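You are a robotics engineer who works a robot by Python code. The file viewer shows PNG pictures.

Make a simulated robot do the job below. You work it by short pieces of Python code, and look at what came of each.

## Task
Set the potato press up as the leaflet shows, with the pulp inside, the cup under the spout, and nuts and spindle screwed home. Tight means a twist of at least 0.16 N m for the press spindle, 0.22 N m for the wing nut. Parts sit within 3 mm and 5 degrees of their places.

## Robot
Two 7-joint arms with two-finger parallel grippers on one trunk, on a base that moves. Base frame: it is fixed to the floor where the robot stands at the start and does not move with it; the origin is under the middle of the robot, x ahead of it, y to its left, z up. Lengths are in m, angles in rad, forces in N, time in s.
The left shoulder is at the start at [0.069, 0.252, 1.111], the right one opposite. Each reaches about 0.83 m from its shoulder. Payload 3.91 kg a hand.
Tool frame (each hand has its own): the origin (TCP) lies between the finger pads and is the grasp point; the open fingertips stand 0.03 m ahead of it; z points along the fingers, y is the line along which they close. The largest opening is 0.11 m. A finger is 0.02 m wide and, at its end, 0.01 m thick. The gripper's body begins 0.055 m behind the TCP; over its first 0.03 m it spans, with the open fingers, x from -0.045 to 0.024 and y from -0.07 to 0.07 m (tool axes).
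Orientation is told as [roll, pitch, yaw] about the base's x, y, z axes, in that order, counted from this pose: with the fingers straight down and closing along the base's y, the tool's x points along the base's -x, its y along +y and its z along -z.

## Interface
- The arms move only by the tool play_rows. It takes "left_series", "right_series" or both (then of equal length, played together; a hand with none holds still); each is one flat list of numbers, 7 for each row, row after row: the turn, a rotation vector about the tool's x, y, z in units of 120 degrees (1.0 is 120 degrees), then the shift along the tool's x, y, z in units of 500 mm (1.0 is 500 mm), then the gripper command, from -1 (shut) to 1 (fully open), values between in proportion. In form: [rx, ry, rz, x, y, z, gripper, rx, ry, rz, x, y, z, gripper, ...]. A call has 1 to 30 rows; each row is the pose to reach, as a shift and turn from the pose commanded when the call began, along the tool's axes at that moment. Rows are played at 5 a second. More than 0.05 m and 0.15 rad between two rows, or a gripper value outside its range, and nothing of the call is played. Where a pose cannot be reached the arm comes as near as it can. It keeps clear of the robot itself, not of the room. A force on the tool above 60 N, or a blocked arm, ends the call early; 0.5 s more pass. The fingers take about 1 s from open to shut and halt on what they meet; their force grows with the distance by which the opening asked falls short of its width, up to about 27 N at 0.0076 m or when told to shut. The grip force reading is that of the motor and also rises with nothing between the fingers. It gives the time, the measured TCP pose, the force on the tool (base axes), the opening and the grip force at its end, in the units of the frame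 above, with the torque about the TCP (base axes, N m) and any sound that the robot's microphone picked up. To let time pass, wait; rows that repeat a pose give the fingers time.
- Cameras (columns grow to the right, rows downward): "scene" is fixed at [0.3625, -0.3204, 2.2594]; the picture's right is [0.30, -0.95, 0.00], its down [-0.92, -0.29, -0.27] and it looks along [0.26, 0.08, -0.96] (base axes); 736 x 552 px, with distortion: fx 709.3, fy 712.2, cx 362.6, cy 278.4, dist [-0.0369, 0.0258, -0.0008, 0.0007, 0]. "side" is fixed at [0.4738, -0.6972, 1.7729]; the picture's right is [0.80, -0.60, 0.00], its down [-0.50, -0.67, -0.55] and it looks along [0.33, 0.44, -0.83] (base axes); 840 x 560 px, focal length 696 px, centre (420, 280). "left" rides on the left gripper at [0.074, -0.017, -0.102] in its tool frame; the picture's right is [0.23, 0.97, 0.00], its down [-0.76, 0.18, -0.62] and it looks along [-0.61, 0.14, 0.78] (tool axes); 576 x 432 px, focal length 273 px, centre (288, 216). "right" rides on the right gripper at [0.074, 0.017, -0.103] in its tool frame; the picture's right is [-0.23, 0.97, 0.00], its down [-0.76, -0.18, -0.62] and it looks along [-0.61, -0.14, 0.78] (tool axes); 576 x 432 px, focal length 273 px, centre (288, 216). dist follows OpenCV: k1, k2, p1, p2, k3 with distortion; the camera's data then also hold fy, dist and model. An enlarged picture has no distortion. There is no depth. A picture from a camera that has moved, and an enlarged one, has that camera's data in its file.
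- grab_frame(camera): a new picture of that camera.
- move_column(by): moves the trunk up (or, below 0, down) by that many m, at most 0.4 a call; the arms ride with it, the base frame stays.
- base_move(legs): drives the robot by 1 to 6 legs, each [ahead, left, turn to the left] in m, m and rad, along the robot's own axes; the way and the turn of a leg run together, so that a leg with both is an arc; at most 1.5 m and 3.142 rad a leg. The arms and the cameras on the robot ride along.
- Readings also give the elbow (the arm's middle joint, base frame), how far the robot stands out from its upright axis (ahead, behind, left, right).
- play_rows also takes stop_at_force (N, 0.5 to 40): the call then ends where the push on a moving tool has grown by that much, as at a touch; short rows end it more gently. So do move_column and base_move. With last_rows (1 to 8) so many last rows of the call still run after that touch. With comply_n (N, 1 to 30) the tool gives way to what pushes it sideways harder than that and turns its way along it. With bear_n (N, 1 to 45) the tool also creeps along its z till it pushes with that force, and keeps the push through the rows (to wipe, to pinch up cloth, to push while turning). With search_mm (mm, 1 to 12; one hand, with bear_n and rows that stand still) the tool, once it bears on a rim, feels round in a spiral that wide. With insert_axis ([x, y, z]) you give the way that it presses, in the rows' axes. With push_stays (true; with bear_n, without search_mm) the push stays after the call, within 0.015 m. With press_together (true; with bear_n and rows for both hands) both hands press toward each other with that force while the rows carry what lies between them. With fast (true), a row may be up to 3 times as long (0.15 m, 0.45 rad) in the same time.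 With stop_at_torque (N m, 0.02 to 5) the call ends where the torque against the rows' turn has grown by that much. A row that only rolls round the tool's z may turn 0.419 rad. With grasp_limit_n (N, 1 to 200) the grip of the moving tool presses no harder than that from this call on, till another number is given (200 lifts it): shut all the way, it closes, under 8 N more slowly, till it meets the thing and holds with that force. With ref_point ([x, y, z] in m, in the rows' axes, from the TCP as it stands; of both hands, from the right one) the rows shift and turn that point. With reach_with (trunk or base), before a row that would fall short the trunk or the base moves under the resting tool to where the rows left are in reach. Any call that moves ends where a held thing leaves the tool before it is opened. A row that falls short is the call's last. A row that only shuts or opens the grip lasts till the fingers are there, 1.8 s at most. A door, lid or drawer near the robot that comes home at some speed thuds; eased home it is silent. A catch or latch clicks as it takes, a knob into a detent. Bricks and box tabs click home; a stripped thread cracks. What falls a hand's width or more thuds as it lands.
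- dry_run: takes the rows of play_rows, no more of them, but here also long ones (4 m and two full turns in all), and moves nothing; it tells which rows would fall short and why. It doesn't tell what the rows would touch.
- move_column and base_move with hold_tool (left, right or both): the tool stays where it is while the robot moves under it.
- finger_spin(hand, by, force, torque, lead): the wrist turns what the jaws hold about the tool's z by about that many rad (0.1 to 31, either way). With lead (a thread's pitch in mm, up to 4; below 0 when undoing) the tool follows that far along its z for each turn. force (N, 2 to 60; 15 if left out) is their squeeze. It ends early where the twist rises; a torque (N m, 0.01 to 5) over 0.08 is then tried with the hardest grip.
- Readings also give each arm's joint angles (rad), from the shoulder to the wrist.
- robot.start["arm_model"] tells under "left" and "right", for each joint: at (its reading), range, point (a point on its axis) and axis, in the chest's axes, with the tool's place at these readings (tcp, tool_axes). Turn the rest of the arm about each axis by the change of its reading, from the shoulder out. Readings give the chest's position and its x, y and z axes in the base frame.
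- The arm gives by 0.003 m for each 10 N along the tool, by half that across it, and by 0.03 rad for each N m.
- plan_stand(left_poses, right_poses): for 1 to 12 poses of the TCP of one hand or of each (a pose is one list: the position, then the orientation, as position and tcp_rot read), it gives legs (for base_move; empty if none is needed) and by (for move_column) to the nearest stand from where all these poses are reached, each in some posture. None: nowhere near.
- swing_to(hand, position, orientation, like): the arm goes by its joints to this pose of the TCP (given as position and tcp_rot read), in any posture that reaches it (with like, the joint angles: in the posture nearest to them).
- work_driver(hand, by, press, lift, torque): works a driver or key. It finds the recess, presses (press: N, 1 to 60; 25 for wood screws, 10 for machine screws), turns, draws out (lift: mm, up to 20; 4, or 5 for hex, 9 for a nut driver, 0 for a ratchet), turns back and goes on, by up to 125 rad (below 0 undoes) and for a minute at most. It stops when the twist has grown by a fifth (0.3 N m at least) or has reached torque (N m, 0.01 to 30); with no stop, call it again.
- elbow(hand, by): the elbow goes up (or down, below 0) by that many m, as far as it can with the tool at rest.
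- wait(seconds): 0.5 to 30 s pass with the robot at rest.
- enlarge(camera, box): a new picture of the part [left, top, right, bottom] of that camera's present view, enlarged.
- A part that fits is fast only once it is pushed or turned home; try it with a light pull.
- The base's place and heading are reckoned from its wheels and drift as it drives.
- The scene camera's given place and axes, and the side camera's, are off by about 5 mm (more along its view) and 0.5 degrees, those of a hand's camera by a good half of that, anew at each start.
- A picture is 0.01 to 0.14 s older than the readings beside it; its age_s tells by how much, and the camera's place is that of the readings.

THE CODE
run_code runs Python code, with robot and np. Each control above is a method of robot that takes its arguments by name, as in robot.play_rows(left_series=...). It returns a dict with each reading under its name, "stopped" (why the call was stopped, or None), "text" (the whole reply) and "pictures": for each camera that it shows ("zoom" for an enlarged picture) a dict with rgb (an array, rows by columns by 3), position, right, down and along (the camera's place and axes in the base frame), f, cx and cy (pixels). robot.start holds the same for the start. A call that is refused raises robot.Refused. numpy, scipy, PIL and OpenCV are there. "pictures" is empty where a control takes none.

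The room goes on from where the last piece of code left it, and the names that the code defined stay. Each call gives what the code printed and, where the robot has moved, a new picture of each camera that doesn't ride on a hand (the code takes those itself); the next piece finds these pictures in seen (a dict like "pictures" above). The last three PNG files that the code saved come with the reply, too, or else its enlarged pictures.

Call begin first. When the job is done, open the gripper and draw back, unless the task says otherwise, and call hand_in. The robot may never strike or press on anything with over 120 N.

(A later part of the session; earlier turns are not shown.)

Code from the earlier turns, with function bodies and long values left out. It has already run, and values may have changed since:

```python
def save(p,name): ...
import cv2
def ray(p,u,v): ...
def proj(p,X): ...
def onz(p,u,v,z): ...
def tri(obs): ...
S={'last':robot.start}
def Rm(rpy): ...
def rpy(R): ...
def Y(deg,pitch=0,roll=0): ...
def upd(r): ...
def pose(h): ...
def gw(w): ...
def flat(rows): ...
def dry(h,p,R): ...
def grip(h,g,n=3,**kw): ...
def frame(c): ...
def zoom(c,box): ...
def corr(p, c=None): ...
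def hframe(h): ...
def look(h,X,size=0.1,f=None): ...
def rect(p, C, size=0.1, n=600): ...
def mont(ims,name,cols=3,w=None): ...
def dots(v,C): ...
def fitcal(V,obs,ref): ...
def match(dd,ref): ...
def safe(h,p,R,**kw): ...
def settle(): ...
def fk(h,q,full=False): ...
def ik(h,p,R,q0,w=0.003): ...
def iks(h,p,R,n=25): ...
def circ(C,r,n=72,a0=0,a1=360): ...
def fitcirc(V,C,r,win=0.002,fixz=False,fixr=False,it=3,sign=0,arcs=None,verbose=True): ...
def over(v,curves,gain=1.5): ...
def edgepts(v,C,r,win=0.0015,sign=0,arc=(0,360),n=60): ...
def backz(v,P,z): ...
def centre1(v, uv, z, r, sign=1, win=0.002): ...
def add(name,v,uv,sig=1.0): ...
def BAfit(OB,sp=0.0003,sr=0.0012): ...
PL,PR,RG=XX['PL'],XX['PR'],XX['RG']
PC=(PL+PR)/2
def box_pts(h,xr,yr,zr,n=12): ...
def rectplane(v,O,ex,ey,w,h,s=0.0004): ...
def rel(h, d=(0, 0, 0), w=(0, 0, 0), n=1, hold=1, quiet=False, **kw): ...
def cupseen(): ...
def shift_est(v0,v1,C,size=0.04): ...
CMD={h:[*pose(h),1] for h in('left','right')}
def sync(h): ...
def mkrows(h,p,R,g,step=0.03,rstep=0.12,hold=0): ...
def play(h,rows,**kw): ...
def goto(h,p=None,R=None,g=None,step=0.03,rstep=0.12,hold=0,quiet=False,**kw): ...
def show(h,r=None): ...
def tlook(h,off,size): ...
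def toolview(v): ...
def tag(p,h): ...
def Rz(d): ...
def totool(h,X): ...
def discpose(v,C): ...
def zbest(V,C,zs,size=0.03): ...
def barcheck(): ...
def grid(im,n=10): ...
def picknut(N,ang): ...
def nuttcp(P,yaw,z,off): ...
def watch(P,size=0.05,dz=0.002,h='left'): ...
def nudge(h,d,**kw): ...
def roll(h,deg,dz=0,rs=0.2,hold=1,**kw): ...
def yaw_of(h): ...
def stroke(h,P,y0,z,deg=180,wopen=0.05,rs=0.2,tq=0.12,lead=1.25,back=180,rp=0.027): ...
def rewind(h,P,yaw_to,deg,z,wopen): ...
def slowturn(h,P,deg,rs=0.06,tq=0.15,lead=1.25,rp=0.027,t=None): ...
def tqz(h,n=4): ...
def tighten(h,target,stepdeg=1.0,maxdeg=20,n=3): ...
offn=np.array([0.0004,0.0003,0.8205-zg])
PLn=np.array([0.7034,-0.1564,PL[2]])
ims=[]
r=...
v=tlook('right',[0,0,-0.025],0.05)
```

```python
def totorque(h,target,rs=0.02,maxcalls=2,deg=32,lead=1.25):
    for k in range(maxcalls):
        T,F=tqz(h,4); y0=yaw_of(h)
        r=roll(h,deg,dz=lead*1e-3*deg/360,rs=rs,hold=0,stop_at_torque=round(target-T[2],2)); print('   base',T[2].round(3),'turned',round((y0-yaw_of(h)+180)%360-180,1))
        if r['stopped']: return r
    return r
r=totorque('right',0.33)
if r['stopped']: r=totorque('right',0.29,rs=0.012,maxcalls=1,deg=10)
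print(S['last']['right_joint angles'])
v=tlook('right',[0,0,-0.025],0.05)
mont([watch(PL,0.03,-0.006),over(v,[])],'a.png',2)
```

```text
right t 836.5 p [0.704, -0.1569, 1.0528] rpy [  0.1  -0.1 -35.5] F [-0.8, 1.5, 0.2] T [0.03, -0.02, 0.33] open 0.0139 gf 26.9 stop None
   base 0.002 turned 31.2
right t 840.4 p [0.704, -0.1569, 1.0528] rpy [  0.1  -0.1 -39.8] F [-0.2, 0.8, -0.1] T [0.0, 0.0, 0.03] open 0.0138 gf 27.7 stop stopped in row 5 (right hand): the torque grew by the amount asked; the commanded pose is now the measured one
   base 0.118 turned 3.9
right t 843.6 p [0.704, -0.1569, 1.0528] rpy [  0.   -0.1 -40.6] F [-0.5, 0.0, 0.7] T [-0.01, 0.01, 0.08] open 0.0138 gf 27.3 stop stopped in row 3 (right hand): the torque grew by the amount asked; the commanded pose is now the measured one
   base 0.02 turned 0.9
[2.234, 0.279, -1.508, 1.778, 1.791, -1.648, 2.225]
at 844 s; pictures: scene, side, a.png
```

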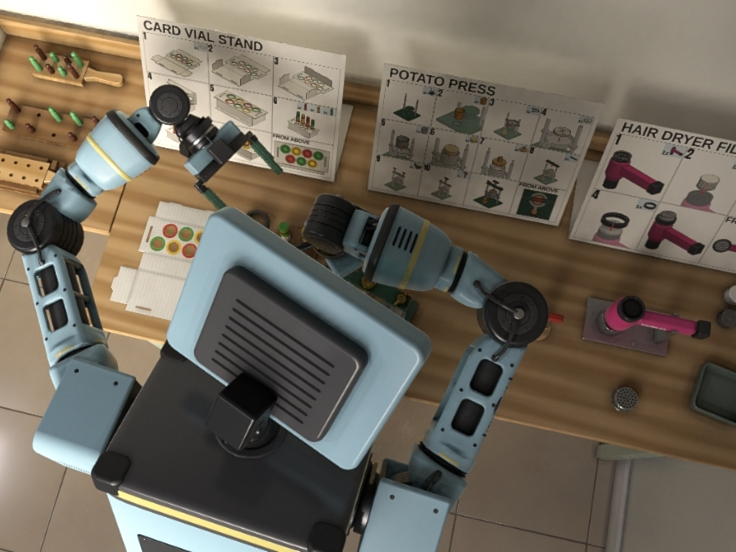

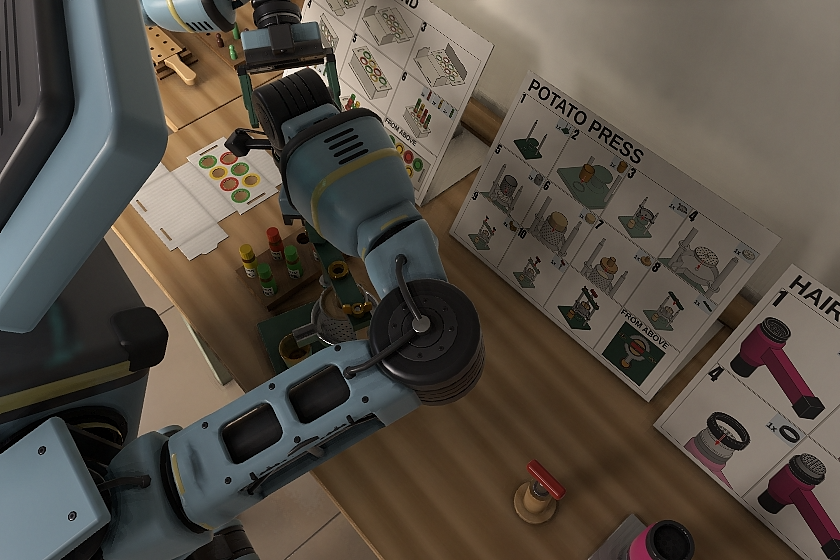

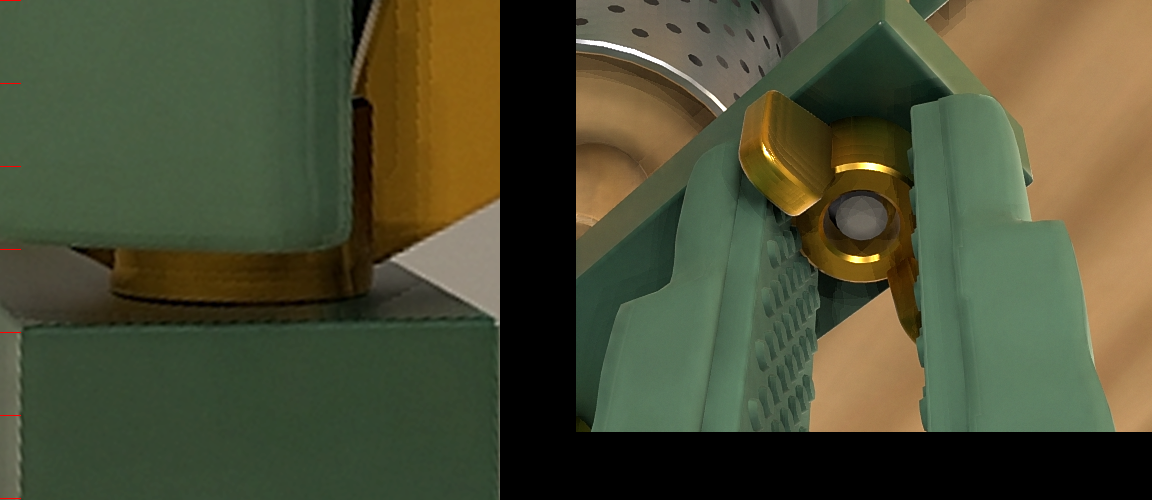

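```python
grip('right',gw(0.05),n=3); sync('right')
p=CMD['right'][0].copy(); goto('right',[p[0],p[1],1.105],step=0.008,hold=1,stop_at_force=4)
BN=np.array([PC[0],PC[1],1.0262]); BNV=[]
for y in(-10,80):
    goto('right',[PC[0],PC[1],1.10],Y(y),g=1,hold=1,rstep=0.14); settle(); BNV.append(look('right',BN,0.04))
BN,rb=fitcirc(BNV,BN,0.0076,win=0.0012,sign=1)
SP=np.array([0.754,-0.571,0.915]); PVs=[]
safe('right',[0.70,-0.42,1.10],Y(60))
for p,R in [([0.72,-0.56,1.0],Y(0)),([0.75,-0.57,0.99],Y(90)),([0.69,-0.50,0.93],Y(-40,-45))]:
    if R[2,2]>-0.9: safe('right',[0.69,-0.50,1.0],Y(-40),step=0.02,rstep=0.14)
    if safe('right',p,R,step=0.02,hold=1,rstep=0.14) is None: continue
    settle(); f=hframe('right'); print(S['last']['right_elbow'])
    PVs.append(dict(f=f,a=look('right',SP-[0,0,0.03],0.13,f)))
mont([over(v,[circ(BN,rb,24)],1.2) for v in BNV],'a.png',2)
mont([over(s[k],[],1.4) for k in 'fa' for s in PVs],'b.png',3)
```

```text
right t 844.8 p [0.704, -0.1569, 1.0528] rpy [  0.   -0.1 -40.6] F [0.7, -0.6, 0.8] T [0.02, -0.02, 0.01] open 0.05 gf 0.1 stop None
right t 847.3 p [0.7024, -0.1571, 1.106] rpy [  0.   -0.1 -40.6] F [-0.3, 1.4, -0.3] T [-0.01, 0.0, -0.02] open 0.05 gf 0.1 stop None
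right t 848.7 p [0.6914, -0.2235, 1.0993] rpy [  0.3  -0.2 -10. ] F [0.0, -0.1, 0.5] T [0.0, -0.01, -0.01] open 0.1099 gf 0.0 stop None
right t 852.0 p [0.6899, -0.2219, 1.0997] rpy [ 0.1 -0.2 80.3] F [0.4, 0.4, 0.2] T [0.01, -0.01, -0.03] open 0.1099 gf 0.0 stop None
circle [ 0.6902 -0.2242  1.028 ] r 0.00768 med 0.084 n 158
right t 854.5 p [0.6975, -0.4215, 1.1027] rpy [ 0.  -0.2 60.1] F [0.3, -0.1, 0.3] T [-0.02, -0.02, 0.0] open 0.1099 gf 0.0 stop None
right t 856.8 p [0.7187, -0.5601, 0.9981] rpy [ 0.   0.2 -0.4] F [-0.3, -0.8, 0.0] T [0.0, -0.02, 0.02] open 0.1099 gf 0.2 stop None
[0.4539, -0.7116, 1.1455]
right t 860.2 p [0.7502, -0.5715, 0.9904] rpy [-0.1  0.1 90.2] F [0.3, 0.3, -0.3] T [0.02, -0.02, -0.01] open 0.1099 gf 0.1 stop None
[0.4733, -0.7027, 1.1393]
right t 864.7 p [0.6902, -0.5008, 0.9998] rpy [ -0.1   0.  -39.9] F [-0.2, 0.3, 0.0] T [-0.01, 0.03, -0.02] open 0.1099 gf 0.0 stop None
right t 866.4 p [0.6911, -0.4999, 0.9285] rpy [  0.  -45.  -39.9] F [-0.5, 0.8, -0.1] T [0.02, 0.02, 0.02] open 0.1099 gf 0.1 stop None
[0.4799, -0.7006, 1.1084]
at 867 s; pictures: scene, side, a.png, b.png
```

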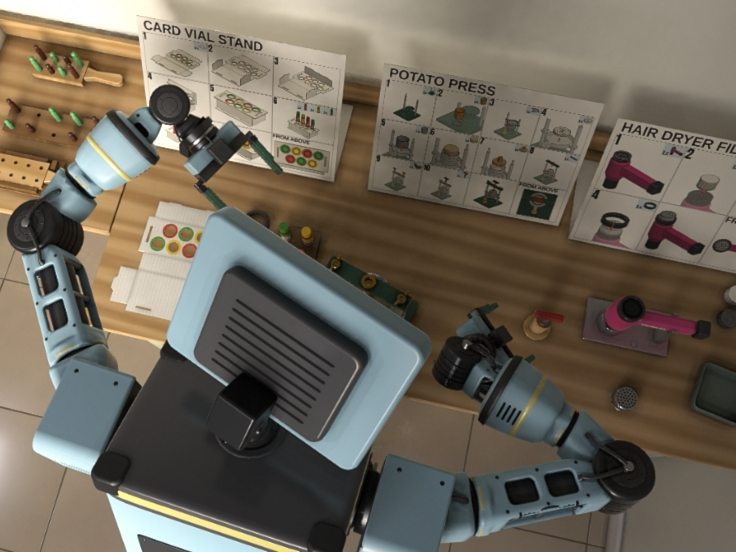

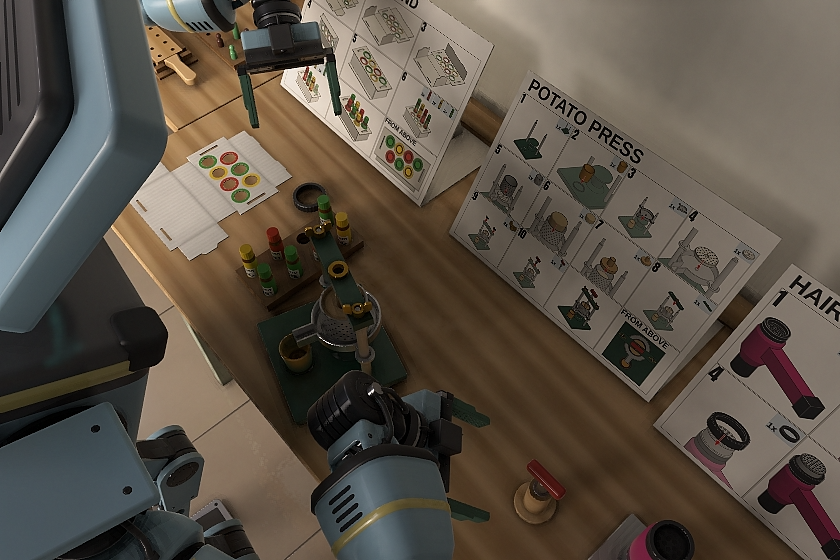

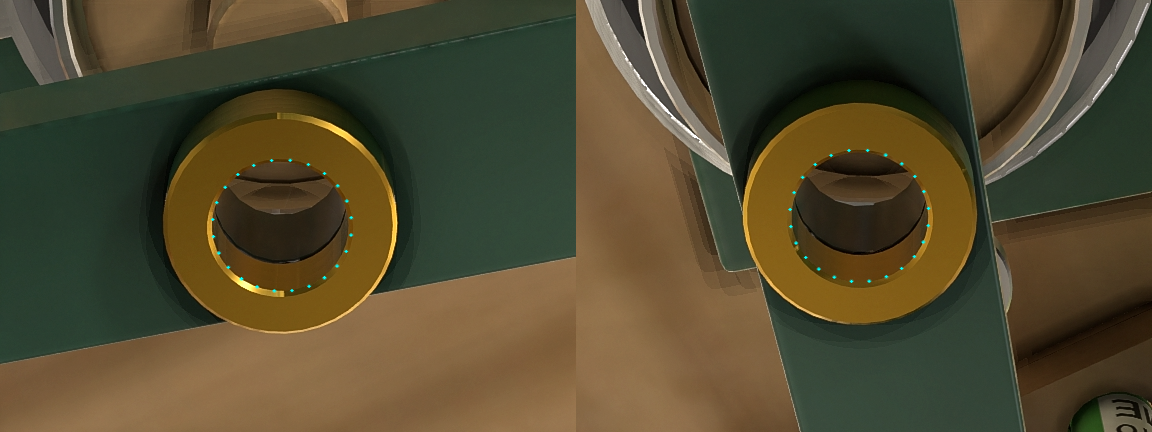

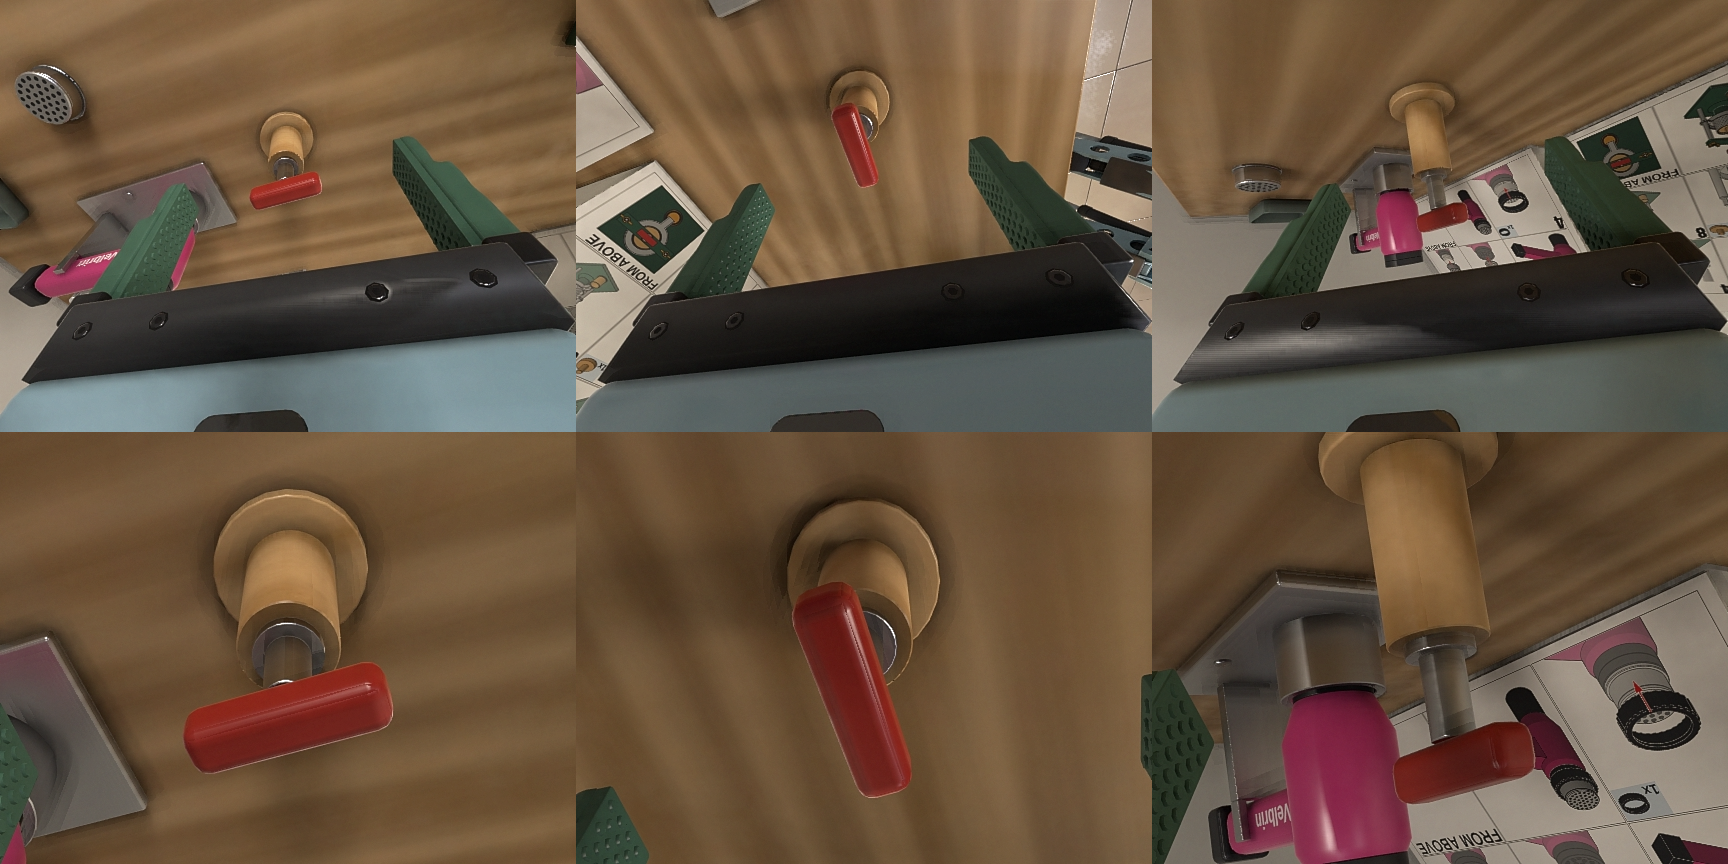

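```python
A=[s['a'] for s in PVs]
HB,e=tri([(A[0],290,133),(A[1],288,145)]);print('holder base',HB,e)
HB,r_=fitcirc(A[:2],HB,0.028,win=0.002)
print('handle mid',tri([(A[0],290,285),(A[1],276,253),(A[2],311,331)]))
w=A[2]; dirn=(HB-w['position']); dirn[2]=0; dirn/=np.linalg.norm(dirn); ex=np.array([dirn[1],-dirn[0],0])
im=np.clip(rectplane(w,[HB[0],HB[1],0.875],ex,[0,0,-1],0.12,0.12,0.0002)*1.4,0,255).astype(np.uint8)
for k in range(25,600,50): cv2.line(im,(0,k),(600,k),(255,255,0),1); cv2.putText(im,'%.2f'%(0.935-k*0.0002),(2,k-2),0,0.5,(255,255,0))
cv2.line(im,(300,0),(300,600),(0,255,255),1)
mont([im]+[grid(rect(v,[HB[0],HB[1],0.916],0.08,600)) for v in A[:2]],'a.png',3,w=560)
```

```text
holder base [ 0.7554 -0.5721  0.8168] [0.0008, 0.0008]
circle [ 0.7557 -0.5713  0.8201] r 0.02804 med 0.176 n 127
handle mid (array([ 0.7565, -0.5723,  0.9191]), [0.0017, 0.0022, 0.0011])
at 867 s; pictures: a.png
```

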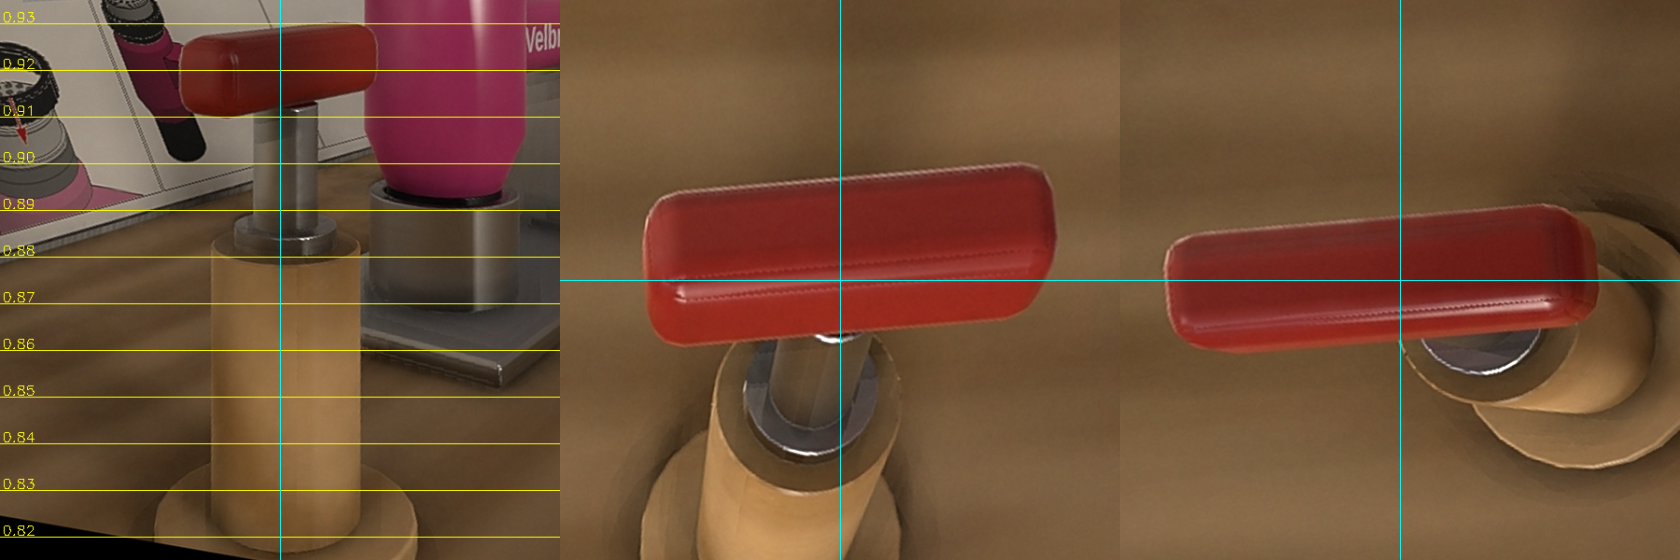

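```python
SX=np.array([0.7556,-0.5720]); GS=94.7
safe('right',[0.69,-0.50,1.0],Y(-40),step=0.02,rstep=0.14)
safe('right',[SX[0],SX[1],1.0],Y(GS),g=gw(0.04),step=0.02,rstep=0.14)
goto('right',[SX[0],SX[1],0.965],Y(GS),step=0.008,hold=1,stop_at_force=4); settle()
v=look('right',[SX[0],SX[1],0.92],0.09)
goto('right',[SX[0],SX[1],0.935],Y(GS),step=0.004,hold=1,stop_at_force=4)
grip('right',-1,n=4,grasp_limit_n=200); settle(); zg=pose('right')[0][2]
v0=tlook('right',[0,0,-0.03],0.11)
goto('right',[SX[0],SX[1],0.95],Y(GS),step=0.003,hold=1,stop_at_force=6); r=settle(); show('right'); print(r['right_mean force'])
v1=tlook('right',[0,0,-0.03],0.11)
mont([grid(rect(v,[SX[0],SX[1],0.926],0.08,432)),over(v0,[]),over(v1,[])],'a.png',3)
```

```text
right t 868.5 p [0.6917, -0.4995, 1.0012] rpy [  0.    0.2 -40.2] F [0.2, 0.3, -0.2] T [0.01, 0.01, -0.04] open 0.1099 gf 0.1 stop None
right t 872.4 p [0.755, -0.572, 0.999] rpy [-0.1  0.1 95. ] F [0.3, -0.1, -0.2] T [0.0, 0.04, 0.0] open 0.0403 gf 0.1 stop None
right t 874.2 p [0.7547, -0.5713, 0.9653] rpy [ 0.1  0.1 94.8] F [-0.1, 0.3, 1.1] T [0.01, 0.0, 0.0] open 0.0403 gf 0.1 stop None
right t 876.9 p [0.7545, -0.5728, 0.9349] rpy [ 0.1  0.1 94.8] F [0.0, -0.5, -0.3] T [-0.01, 0.01, 0.0] open 0.0403 gf 0.0 stop None
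right t 878.3 p [0.7546, -0.5729, 0.935] rpy [-0.1  0.1 94.8] F [0.4, 0.3, 0.2] T [0.0, 0.0, -0.01] open 0.0154 gf 27.0 stop None
right t 880.4 p [0.7551, -0.5718, 0.9503] rpy [-0.1  0.1 94.8] F [-0.9, 0.1, -1.5] T [0.01, 0.03, -0.02] open 0.0154 gf 27.0 stop None
right t 880.9 p [0.7551, -0.5719, 0.9502] rpy [-0.1  0.1 94.8] F [-0.3, -0.3, -1.2] T [0.01, -0.03, -0.02] open 0.0154 gf 27.1 stop None
[-0.21, -0.26, -1.24]
at 881 s; pictures: scene, side, a.png
```

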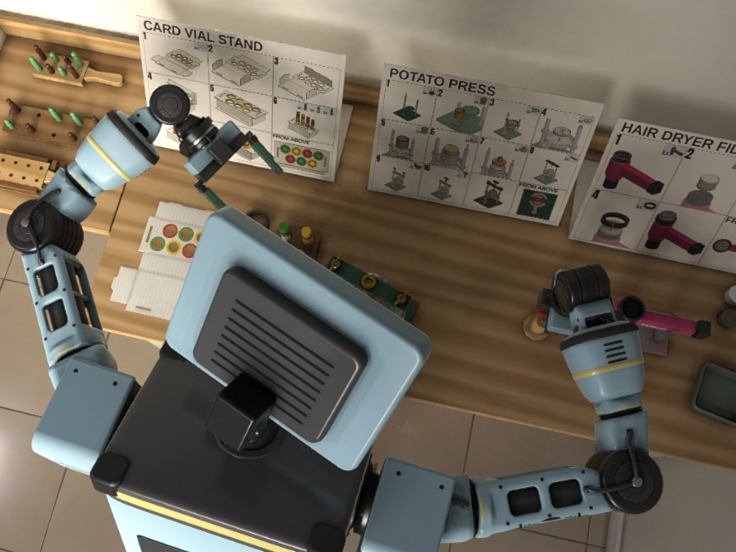

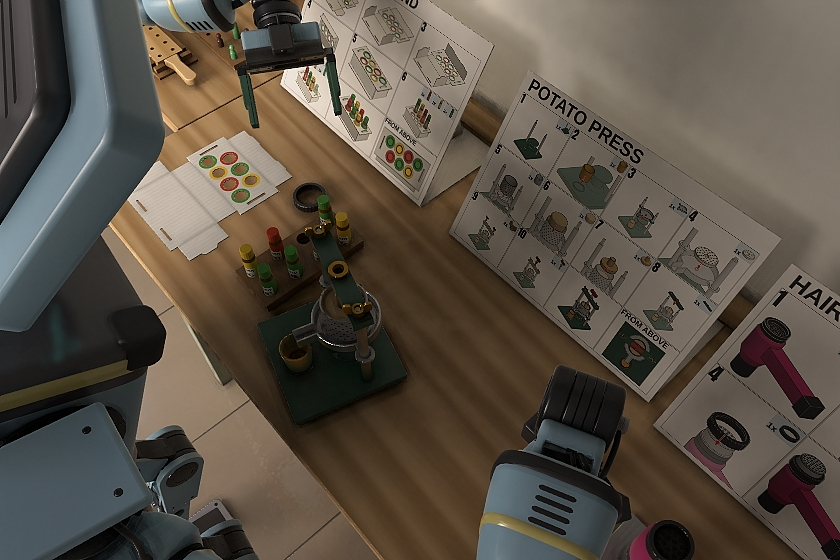

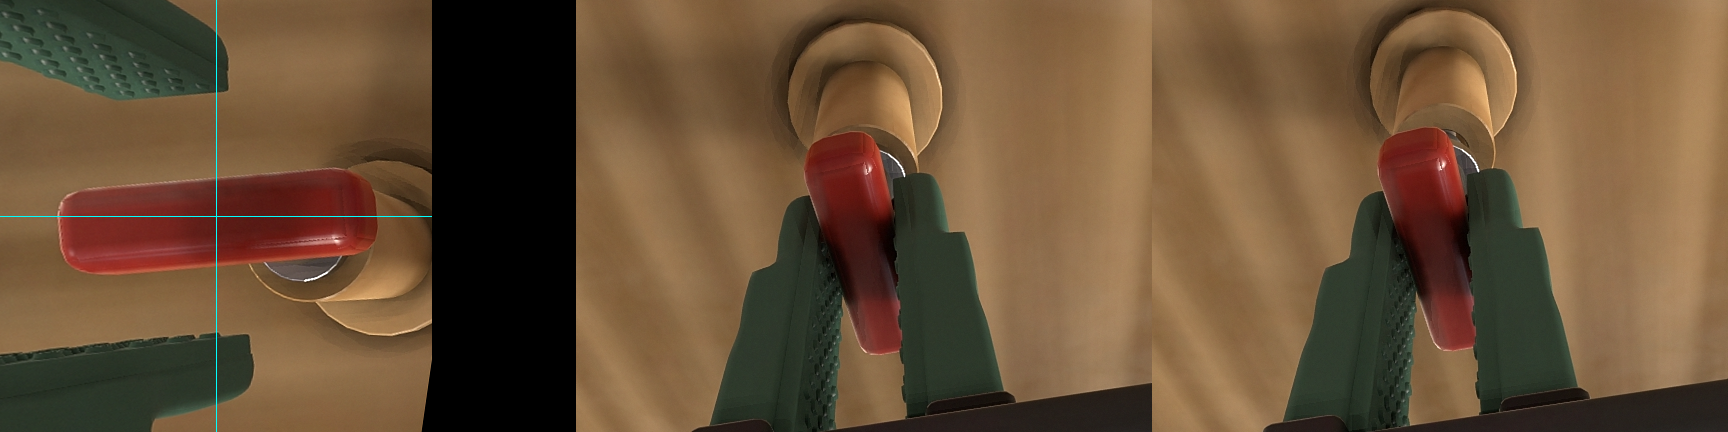

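```python
r=goto('right',[SX[0],SX[1],1.015],Y(GS),step=0.005,hold=1,stop_at_force=4); r=settle(); print(r['right_mean force'])
v1=tlook('right',[0,0,-0.08],0.16)
ok=safe('right',[0.77,-0.45,1.08],Y(GS),step=0.015)
ok=ok and safe('right',[0.77,-0.26,1.155],Y(GS),step=0.015)
print(S['last']['right_joint angles'])
mont([over(v1,[]),hframe('left')],'a.png',2)
```

```text
right t 884.0 p [0.7563, -0.5715, 1.0137] rpy [ 0.1  0.1 94.8] F [-0.2, -0.6, -1.8] T [0.0, -0.01, -0.01] open 0.0154 gf 26.9 stop None
[0.22, -0.05, -1.15]
right t 887.0 p [0.7695, -0.4493, 1.0816] rpy [ 0.1  0.1 94.8] F [0.8, 0.4, -0.1] T [0.0, 0.02, 0.03] open 0.0154 gf 26.8 stop None
right t 890.3 p [0.7701, -0.2597, 1.1527] rpy [-0.1  0.1 94.8] F [0.3, -0.7, -1.9] T [0.0, 0.0, 0.04] open 0.0154 gf 26.7 stop None
[2.386, 0.461, -1.48, 1.562, 1.901, -1.819, -0.494]
at 890 s; pictures: scene, side, a.png
```

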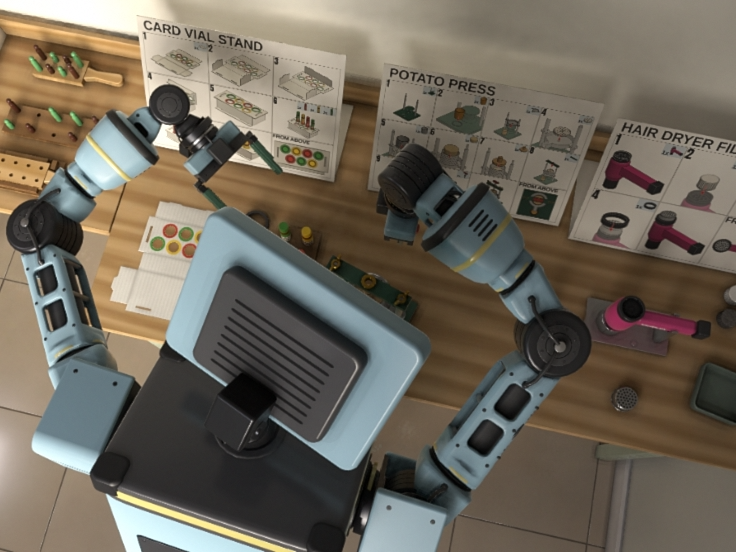

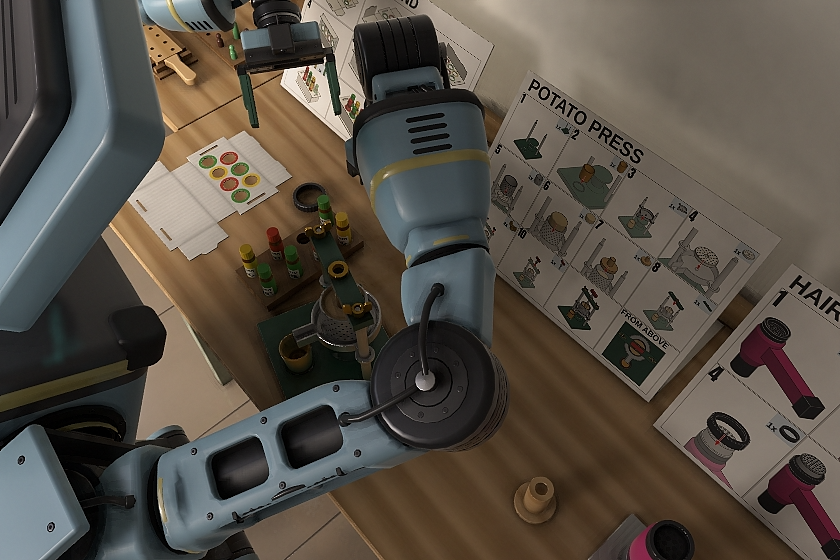

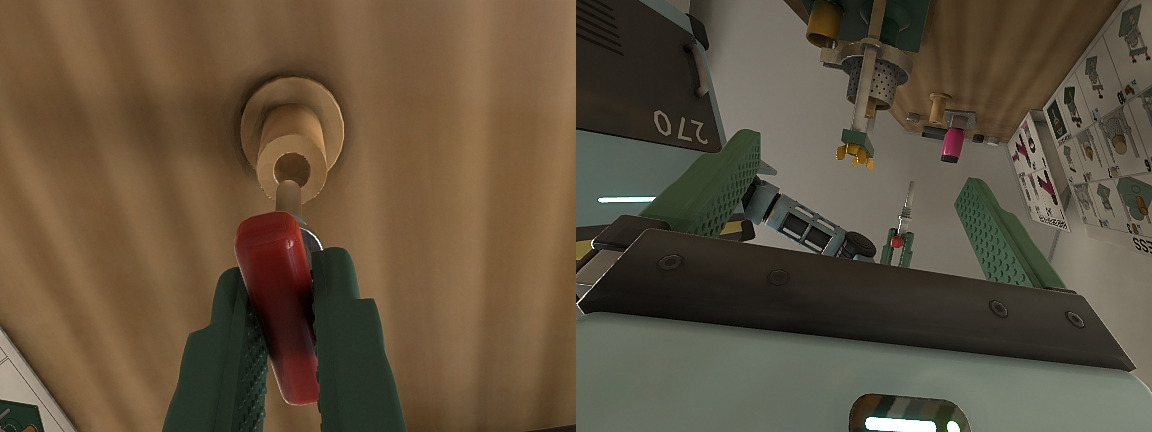

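```python
safe('right',[0.76,-0.225,1.155],Y(GS),step=0.015)
safe('left',[0.85,-0.05,1.11],Y(-120,-60),step=0.02)
def sideview(P,size=0.13,h='left',n=650,zl=0.01):
    w=look(h,P,size*1.05)
    dirn=(P-w['position']); dirn[2]=0; dirn/=np.linalg.norm(dirn); ex=np.array([dirn[1],-dirn[0],0])
    im=np.clip(rectplane(w,P,ex,[0,0,-1],size,size,size/n)*1.5,0,255).astype(np.uint8)
    return im,ex,np.degrees(np.arctan2(dirn[1],dirn[0]))
ims=[]
for y in(60,150,240):
    goto('right',[0.76,-0.225,1.155],Y(y),rstep=0.14,hold=1); settle(); p,R=pose('right')
    im,ex,dd_=sideview(p-[0,0,0.06]); print(ex,dd_)
    for k in range(25,650,50): cv2.line(im,(200,k),(230,k),(255,255,0),1); cv2.putText(im,'%d'%round(5-k*0.2),(150,k+4),0,0.5,(255,255,0))
    for k in range(0,650,10): cv2.line(im,(325,k),(325,k+2),(0,255,255),1)
    ims.append(im[:,140:520])
mont(ims,'a.png',3)
```

```text
right t 891.3 p [0.7606, -0.2242, 1.1553] rpy [-0.1  0.1 94.8] F [0.6, 0.2, -0.7] T [0.0, 0.0, 0.0] open 0.0154 gf 26.8 stop None
left t 893.0 p [0.8488, -0.0509, 1.1103] rpy [  -0.5  -60.2 -119.5] F [-0.1, 0.8, -0.5] T [0.03, -0.04, -0.02] open 0.1096 gf 0.1 stop None
right t 894.3 p [0.7619, -0.2259, 1.1552] rpy [-0.1 -0.1 59.8] F [-0.1, 1.1, -0.8] T [0.03, -0.01, 0.0] open 0.0154 gf 26.9 stop None
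[-0.9093  0.4161  0.    ] -114.58548255462951
right t 897.6 p [0.7599, -0.2255, 1.1559] rpy [ -0.1   0.1 149.9] F [0.1, 0.3, -1.4] T [0.0, 0.02, -0.01] open 0.0154 gf 26.7 stop None
[-0.9075  0.42    0.    ] -114.83770621843932
right t 901.0 p [0.7598, -0.2256, 1.156] rpy [   0.1    0.  -120.1] F [0.0, 1.0, -0.9] T [0.0, 0.03, 0.0] open 0.0154 gf 26.9 stop None
[-0.9078  0.4195  0.    ] -114.80017601069719
at 902 s; pictures: scene, side, a.png
```

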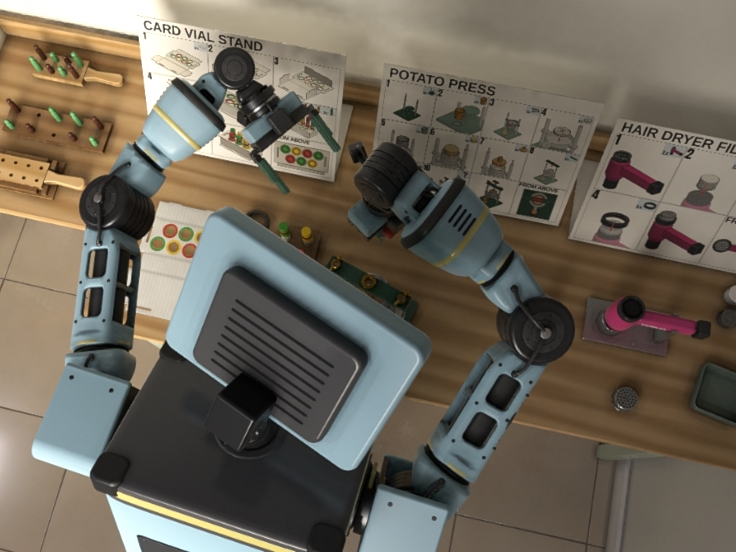

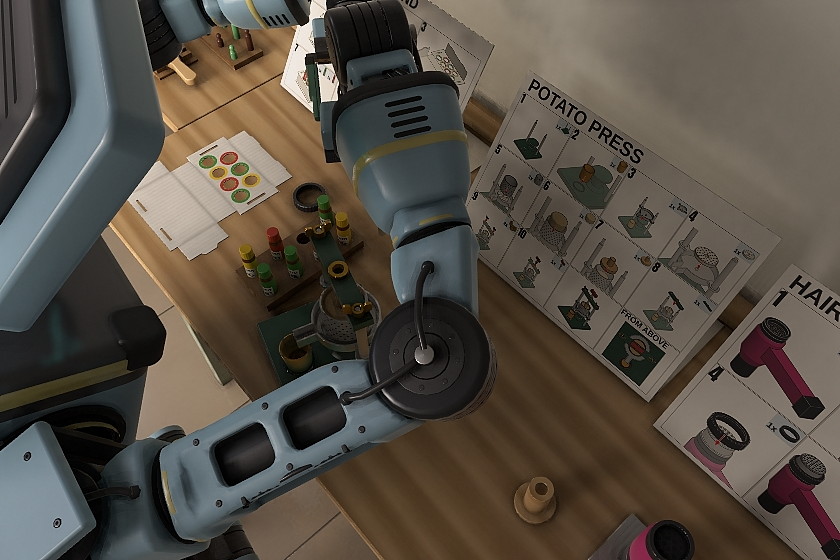

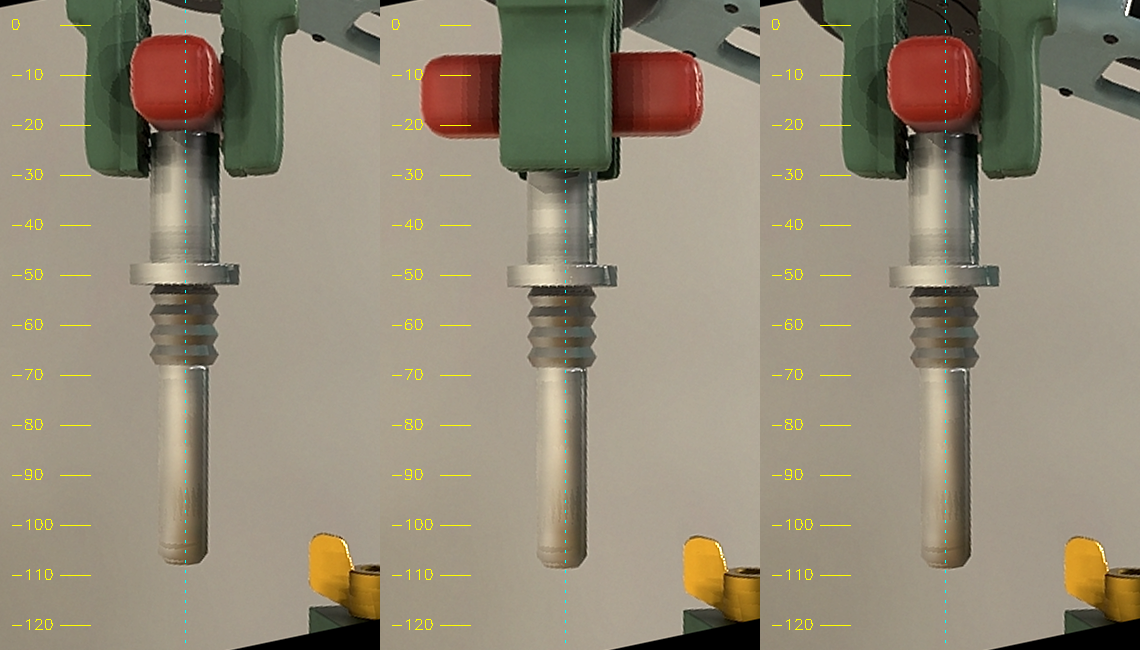

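```python
BNc=np.array([0.6902,-0.2242,1.0268]); offs=np.array([-0.0005,-0.0003,-0.108])
safe('right',nuttcp(BNc,225,1.155,offs),Y(225),step=0.012)
safe('left',[0.83,-0.08,1.085],Y(-133,-62),step=0.02)
goto('right',nuttcp(BNc,225,1.139,offs),Y(225),step=0.005,hold=1,stop_at_force=3); settle()
ims=[sideview(BNc+[0,0,0.0],0.1,n=500)[0]]
r=goto('right',nuttcp(BNc,225,1.102,offs),Y(225),step=0.003,hold=1,stop_at_force=3); settle()
ims.append(sideview(BNc+[0,0,0.0],0.1,n=500)[0])
mont(ims,'a.png',2)
```

```text
right t 903.2 p [0.6914, -0.2245, 1.1538] rpy [   0.    -0.1 -135.3] F [0.4, -0.2, 0.2] T [0.03, 0.01, -0.02] open 0.0154 gf 27.1 stop None
left t 904.1 p [0.8295, -0.0808, 1.0836] rpy [  -0.5  -62.1 -132.7] F [-0.1, -0.3, -0.2] T [-0.01, -0.01, -0.05] open 0.1096 gf 0.1 stop None
right t 905.5 p [0.6892, -0.2247, 1.1383] rpy [  -0.1   -0.2 -135.2] F [1.1, -0.3, -0.2] T [-0.02, -0.03, 0.01] open 0.0154 gf 26.2 stop None
right t 909.3 p [0.6918, -0.2255, 1.1013] rpy [  -0.1   -0.2 -135.2] F [0.3, -0.3, -0.5] T [0.03, 0.01, 0.03] open 0.0154 gf 27.2 stop None
at 910 s; pictures: scene, side, a.png
```

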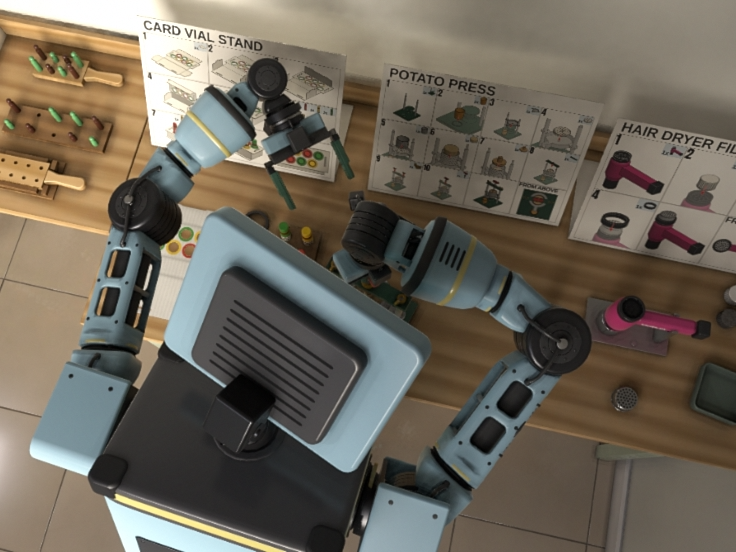

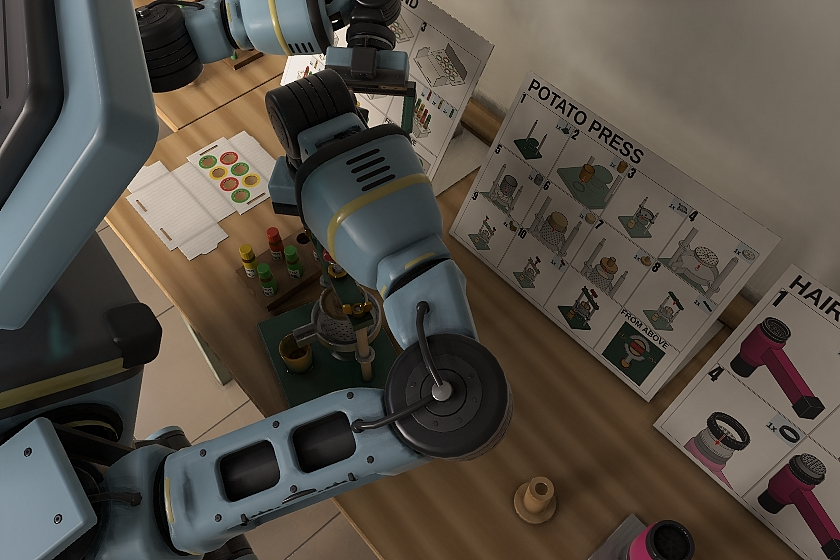

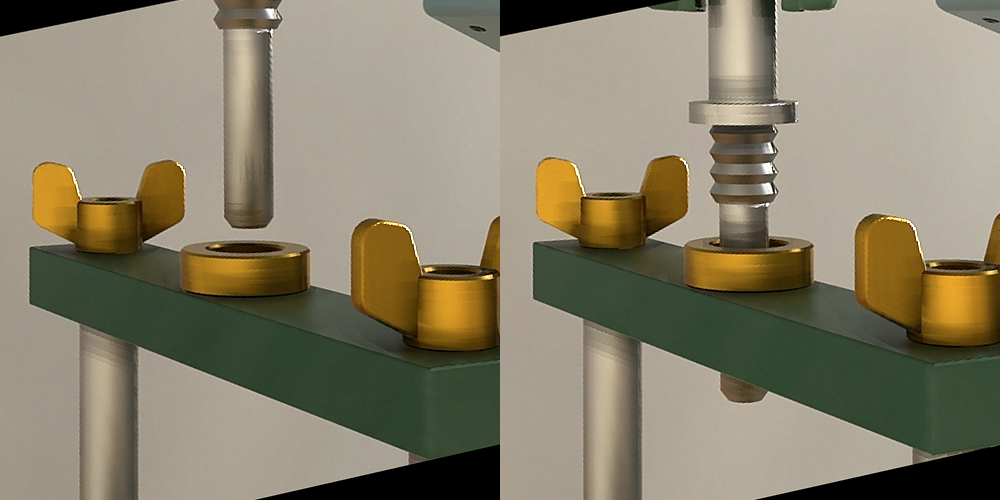

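```python
r=goto('right',nuttcp(BNc,225,1.083,offs),Y(225),step=0.001,hold=1,stop_at_force=3); r=settle(); show('right'); print(r['right_mean force'])
ims=[sideview(BNc+[0,0,0.0],0.06,n=500)[0]]
mont(ims,'a.png',1)
```

```text
right t 912.0 p [0.69, -0.2242, 1.0944] rpy [   0.    -0.2 -135.2] F [-0.5, -0.3, 0.4] T [0.02, -0.04, -0.03] open 0.0154 gf 27.3 stop stopped in row 8 (right hand): the force on the tool changed by as much as was asked; the commanded pose now lies on the row's line, as far along as the tool got
right t 912.5 p [0.69, -0.2243, 1.0944] rpy [  -0.1   -0.2 -135.2] F [-1.5, 2.8, 0.0] T [0.01, 0.0, -0.02] open 0.0154 gf 26.9 stop None
[-0.36, 1.19, -0.11]
at 912 s; pictures: scene, side, a.png
```

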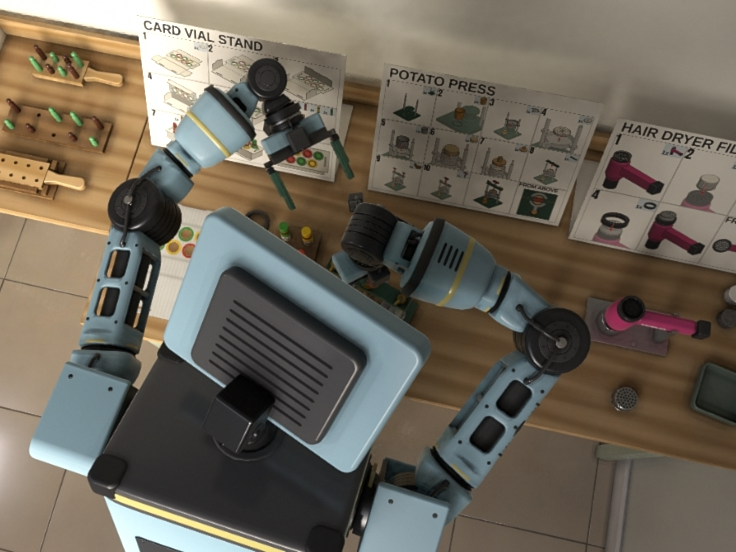

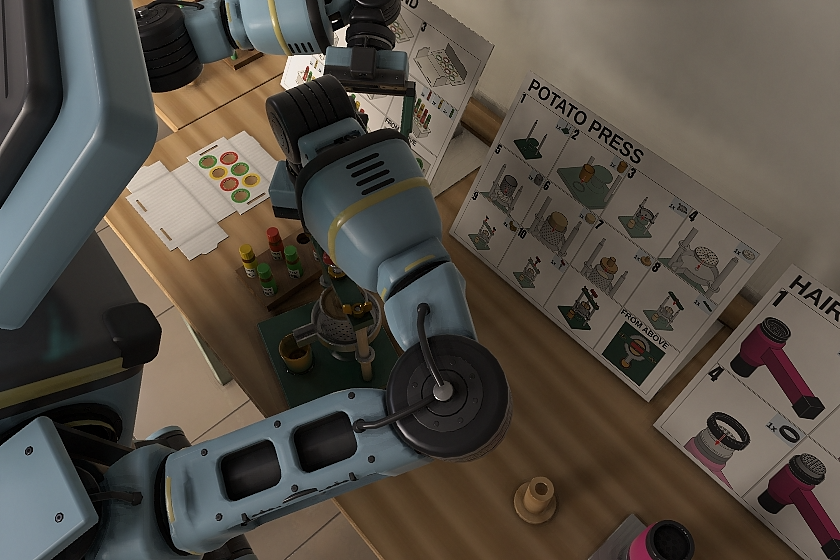

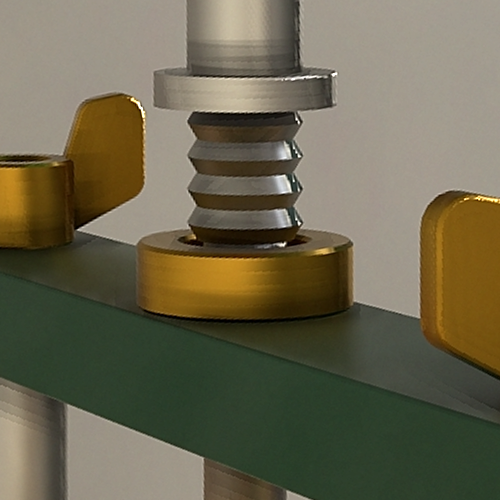

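```python
ims=[]
for k in range(2):
    r=roll('right',150,rs=0.15,bear_n=3,stop_at_torque=0.12,ref_point=[0.0004,-0.0002,0.068]); ims.append(sideview(BNc,0.06,n=500)[0])
    if r['stopped']: break
mont(ims,'a.png',2)
```

```text
right t 916.5 p [0.6908, -0.2234, 1.0925] rpy [ 0.  -0.2 75.1] F [-0.2, 1.7, -0.1] T [0.06, -0.02, -0.01] open 0.0154 gf 27.0 stop None
right t 920.5 p [0.6903, -0.2239, 1.0926] rpy [  0.1  -0.1 -75. ] F [-0.5, 2.3, 0.7] T [0.0, -0.03, 0.04] open 0.0154 gf 27.1 stop None
at 920 s; pictures: scene, side, a.png
```

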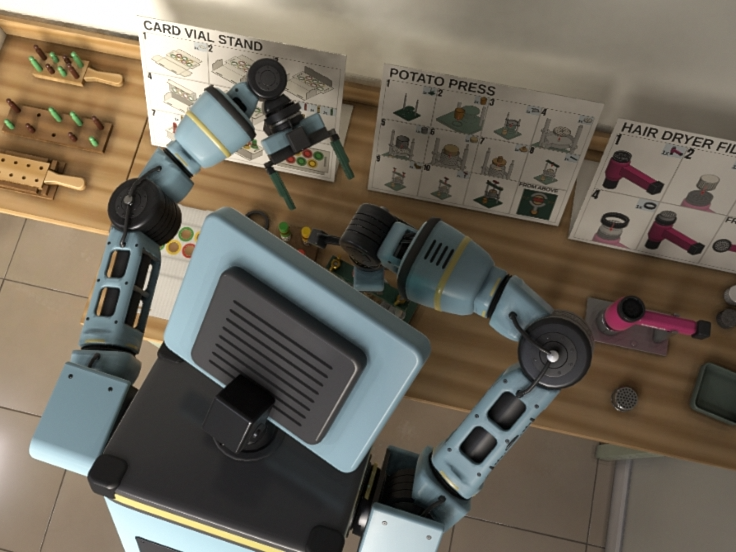

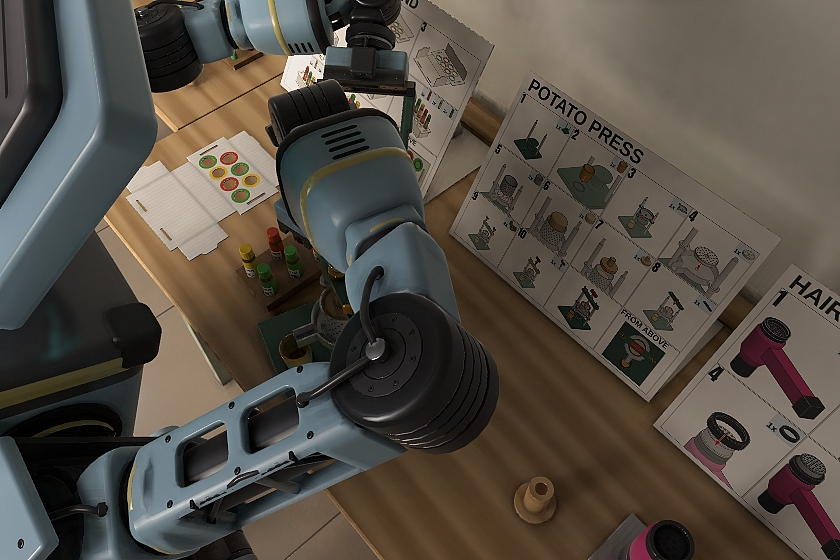

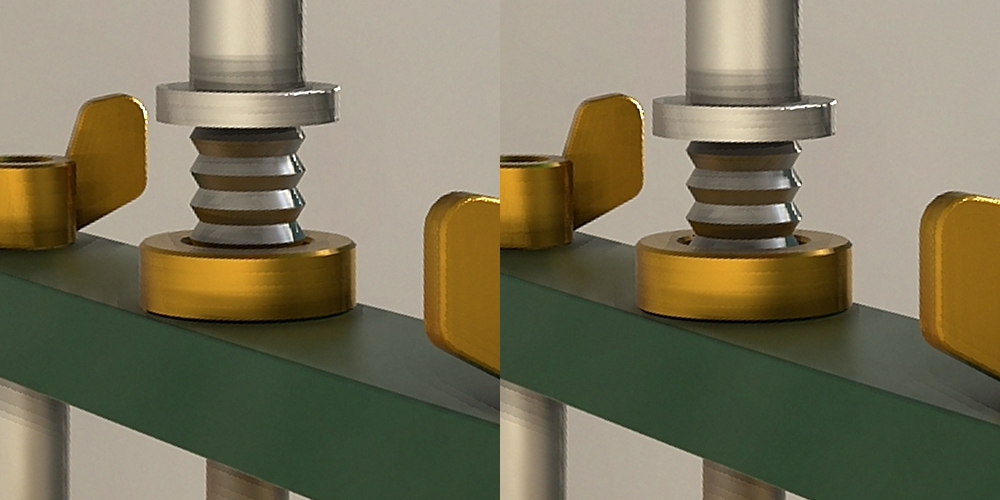

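```python
ims=[]; z=1.0925
for k in range(5):
    r=stroke('right',BNc,105,z,deg=180,wopen=0.074,rs=0.15,tq=0.12,lead=4,rp=0.05); z-=0.002
    ims.append(sideview(BNc+[0,0,0.005],0.08,n=400)[0])
    if r['stopped']: break
mont(ims,'a.png',3)
```

```text
right t 928.3 p [0.6909, -0.2245, 1.0924] rpy [  0.1  -0.2 104.6] F [-0.8, 0.2, 0.5] T [-0.02, 0.03, -0.06] open 0.0152 gf 27.2 stop None
right t 933.0 p [0.6909, -0.2244, 1.0902] rpy [  0.2  -0.2 -75.6] F [1.1, -2.5, 0.2] T [0.02, -0.03, 0.03] open 0.0152 gf 27.1 stop None
right t 940.7 p [0.6913, -0.2233, 1.09] rpy [  0.2  -0.2 105.4] F [3.8, 1.3, 0.5] T [-0.01, -0.03, 0.03] open 0.0152 gf 26.8 stop None
right t 945.3 p [0.6911, -0.2248, 1.0884] rpy [  0.2  -0.1 -74.7] F [4.7, 2.0, -0.1] T [-0.06, 0.03, 0.02] open 0.0152 gf 27.0 stop None
right t 953.6 p [0.6906, -0.2247, 1.0887] rpy [  0.   -0.3 104.8] F [3.2, 1.7, -0.7] T [0.0, -0.02, 0.02] open 0.0154 gf 27.2 stop None
right t 958.2 p [0.6927, -0.2229, 1.0849] rpy [  0.2   0.1 -74.9] F [5.1, 1.6, 2.9] T [-0.02, 0.01, 0.01] open 0.0154 gf 26.6 stop None
right t 966.0 p [0.6903, -0.2228, 1.0855] rpy [  0.1   0.1 104.6] F [2.6, 0.7, -0.7] T [0.02, -0.1, 0.01] open 0.0156 gf 27.1 stop None
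right t 970.6 p [0.6913, -0.2249, 1.0847] rpy [  0.1   0.2 -75. ] F [4.6, 3.8, -0.7] T [0.0, -0.2, 0.03] open 0.0156 gf 27.3 stop None
right t 978.6 p [0.6903, -0.2219, 1.0837] rpy [  0.1   0.1 105.1] F [3.7, 0.9, -0.9] T [0.0, -0.07, 0.02] open 0.0155 gf 27.1 stop None
right t 983.2 p [0.6909, -0.2248, 1.0824] rpy [  0.2   0.3 -74.8] F [6.1, 6.3, 2.1] T [-0.01, -0.18, 0.02] open 0.0155 gf 26.6 stop None
at 983 s; pictures: scene, side, a.png
```

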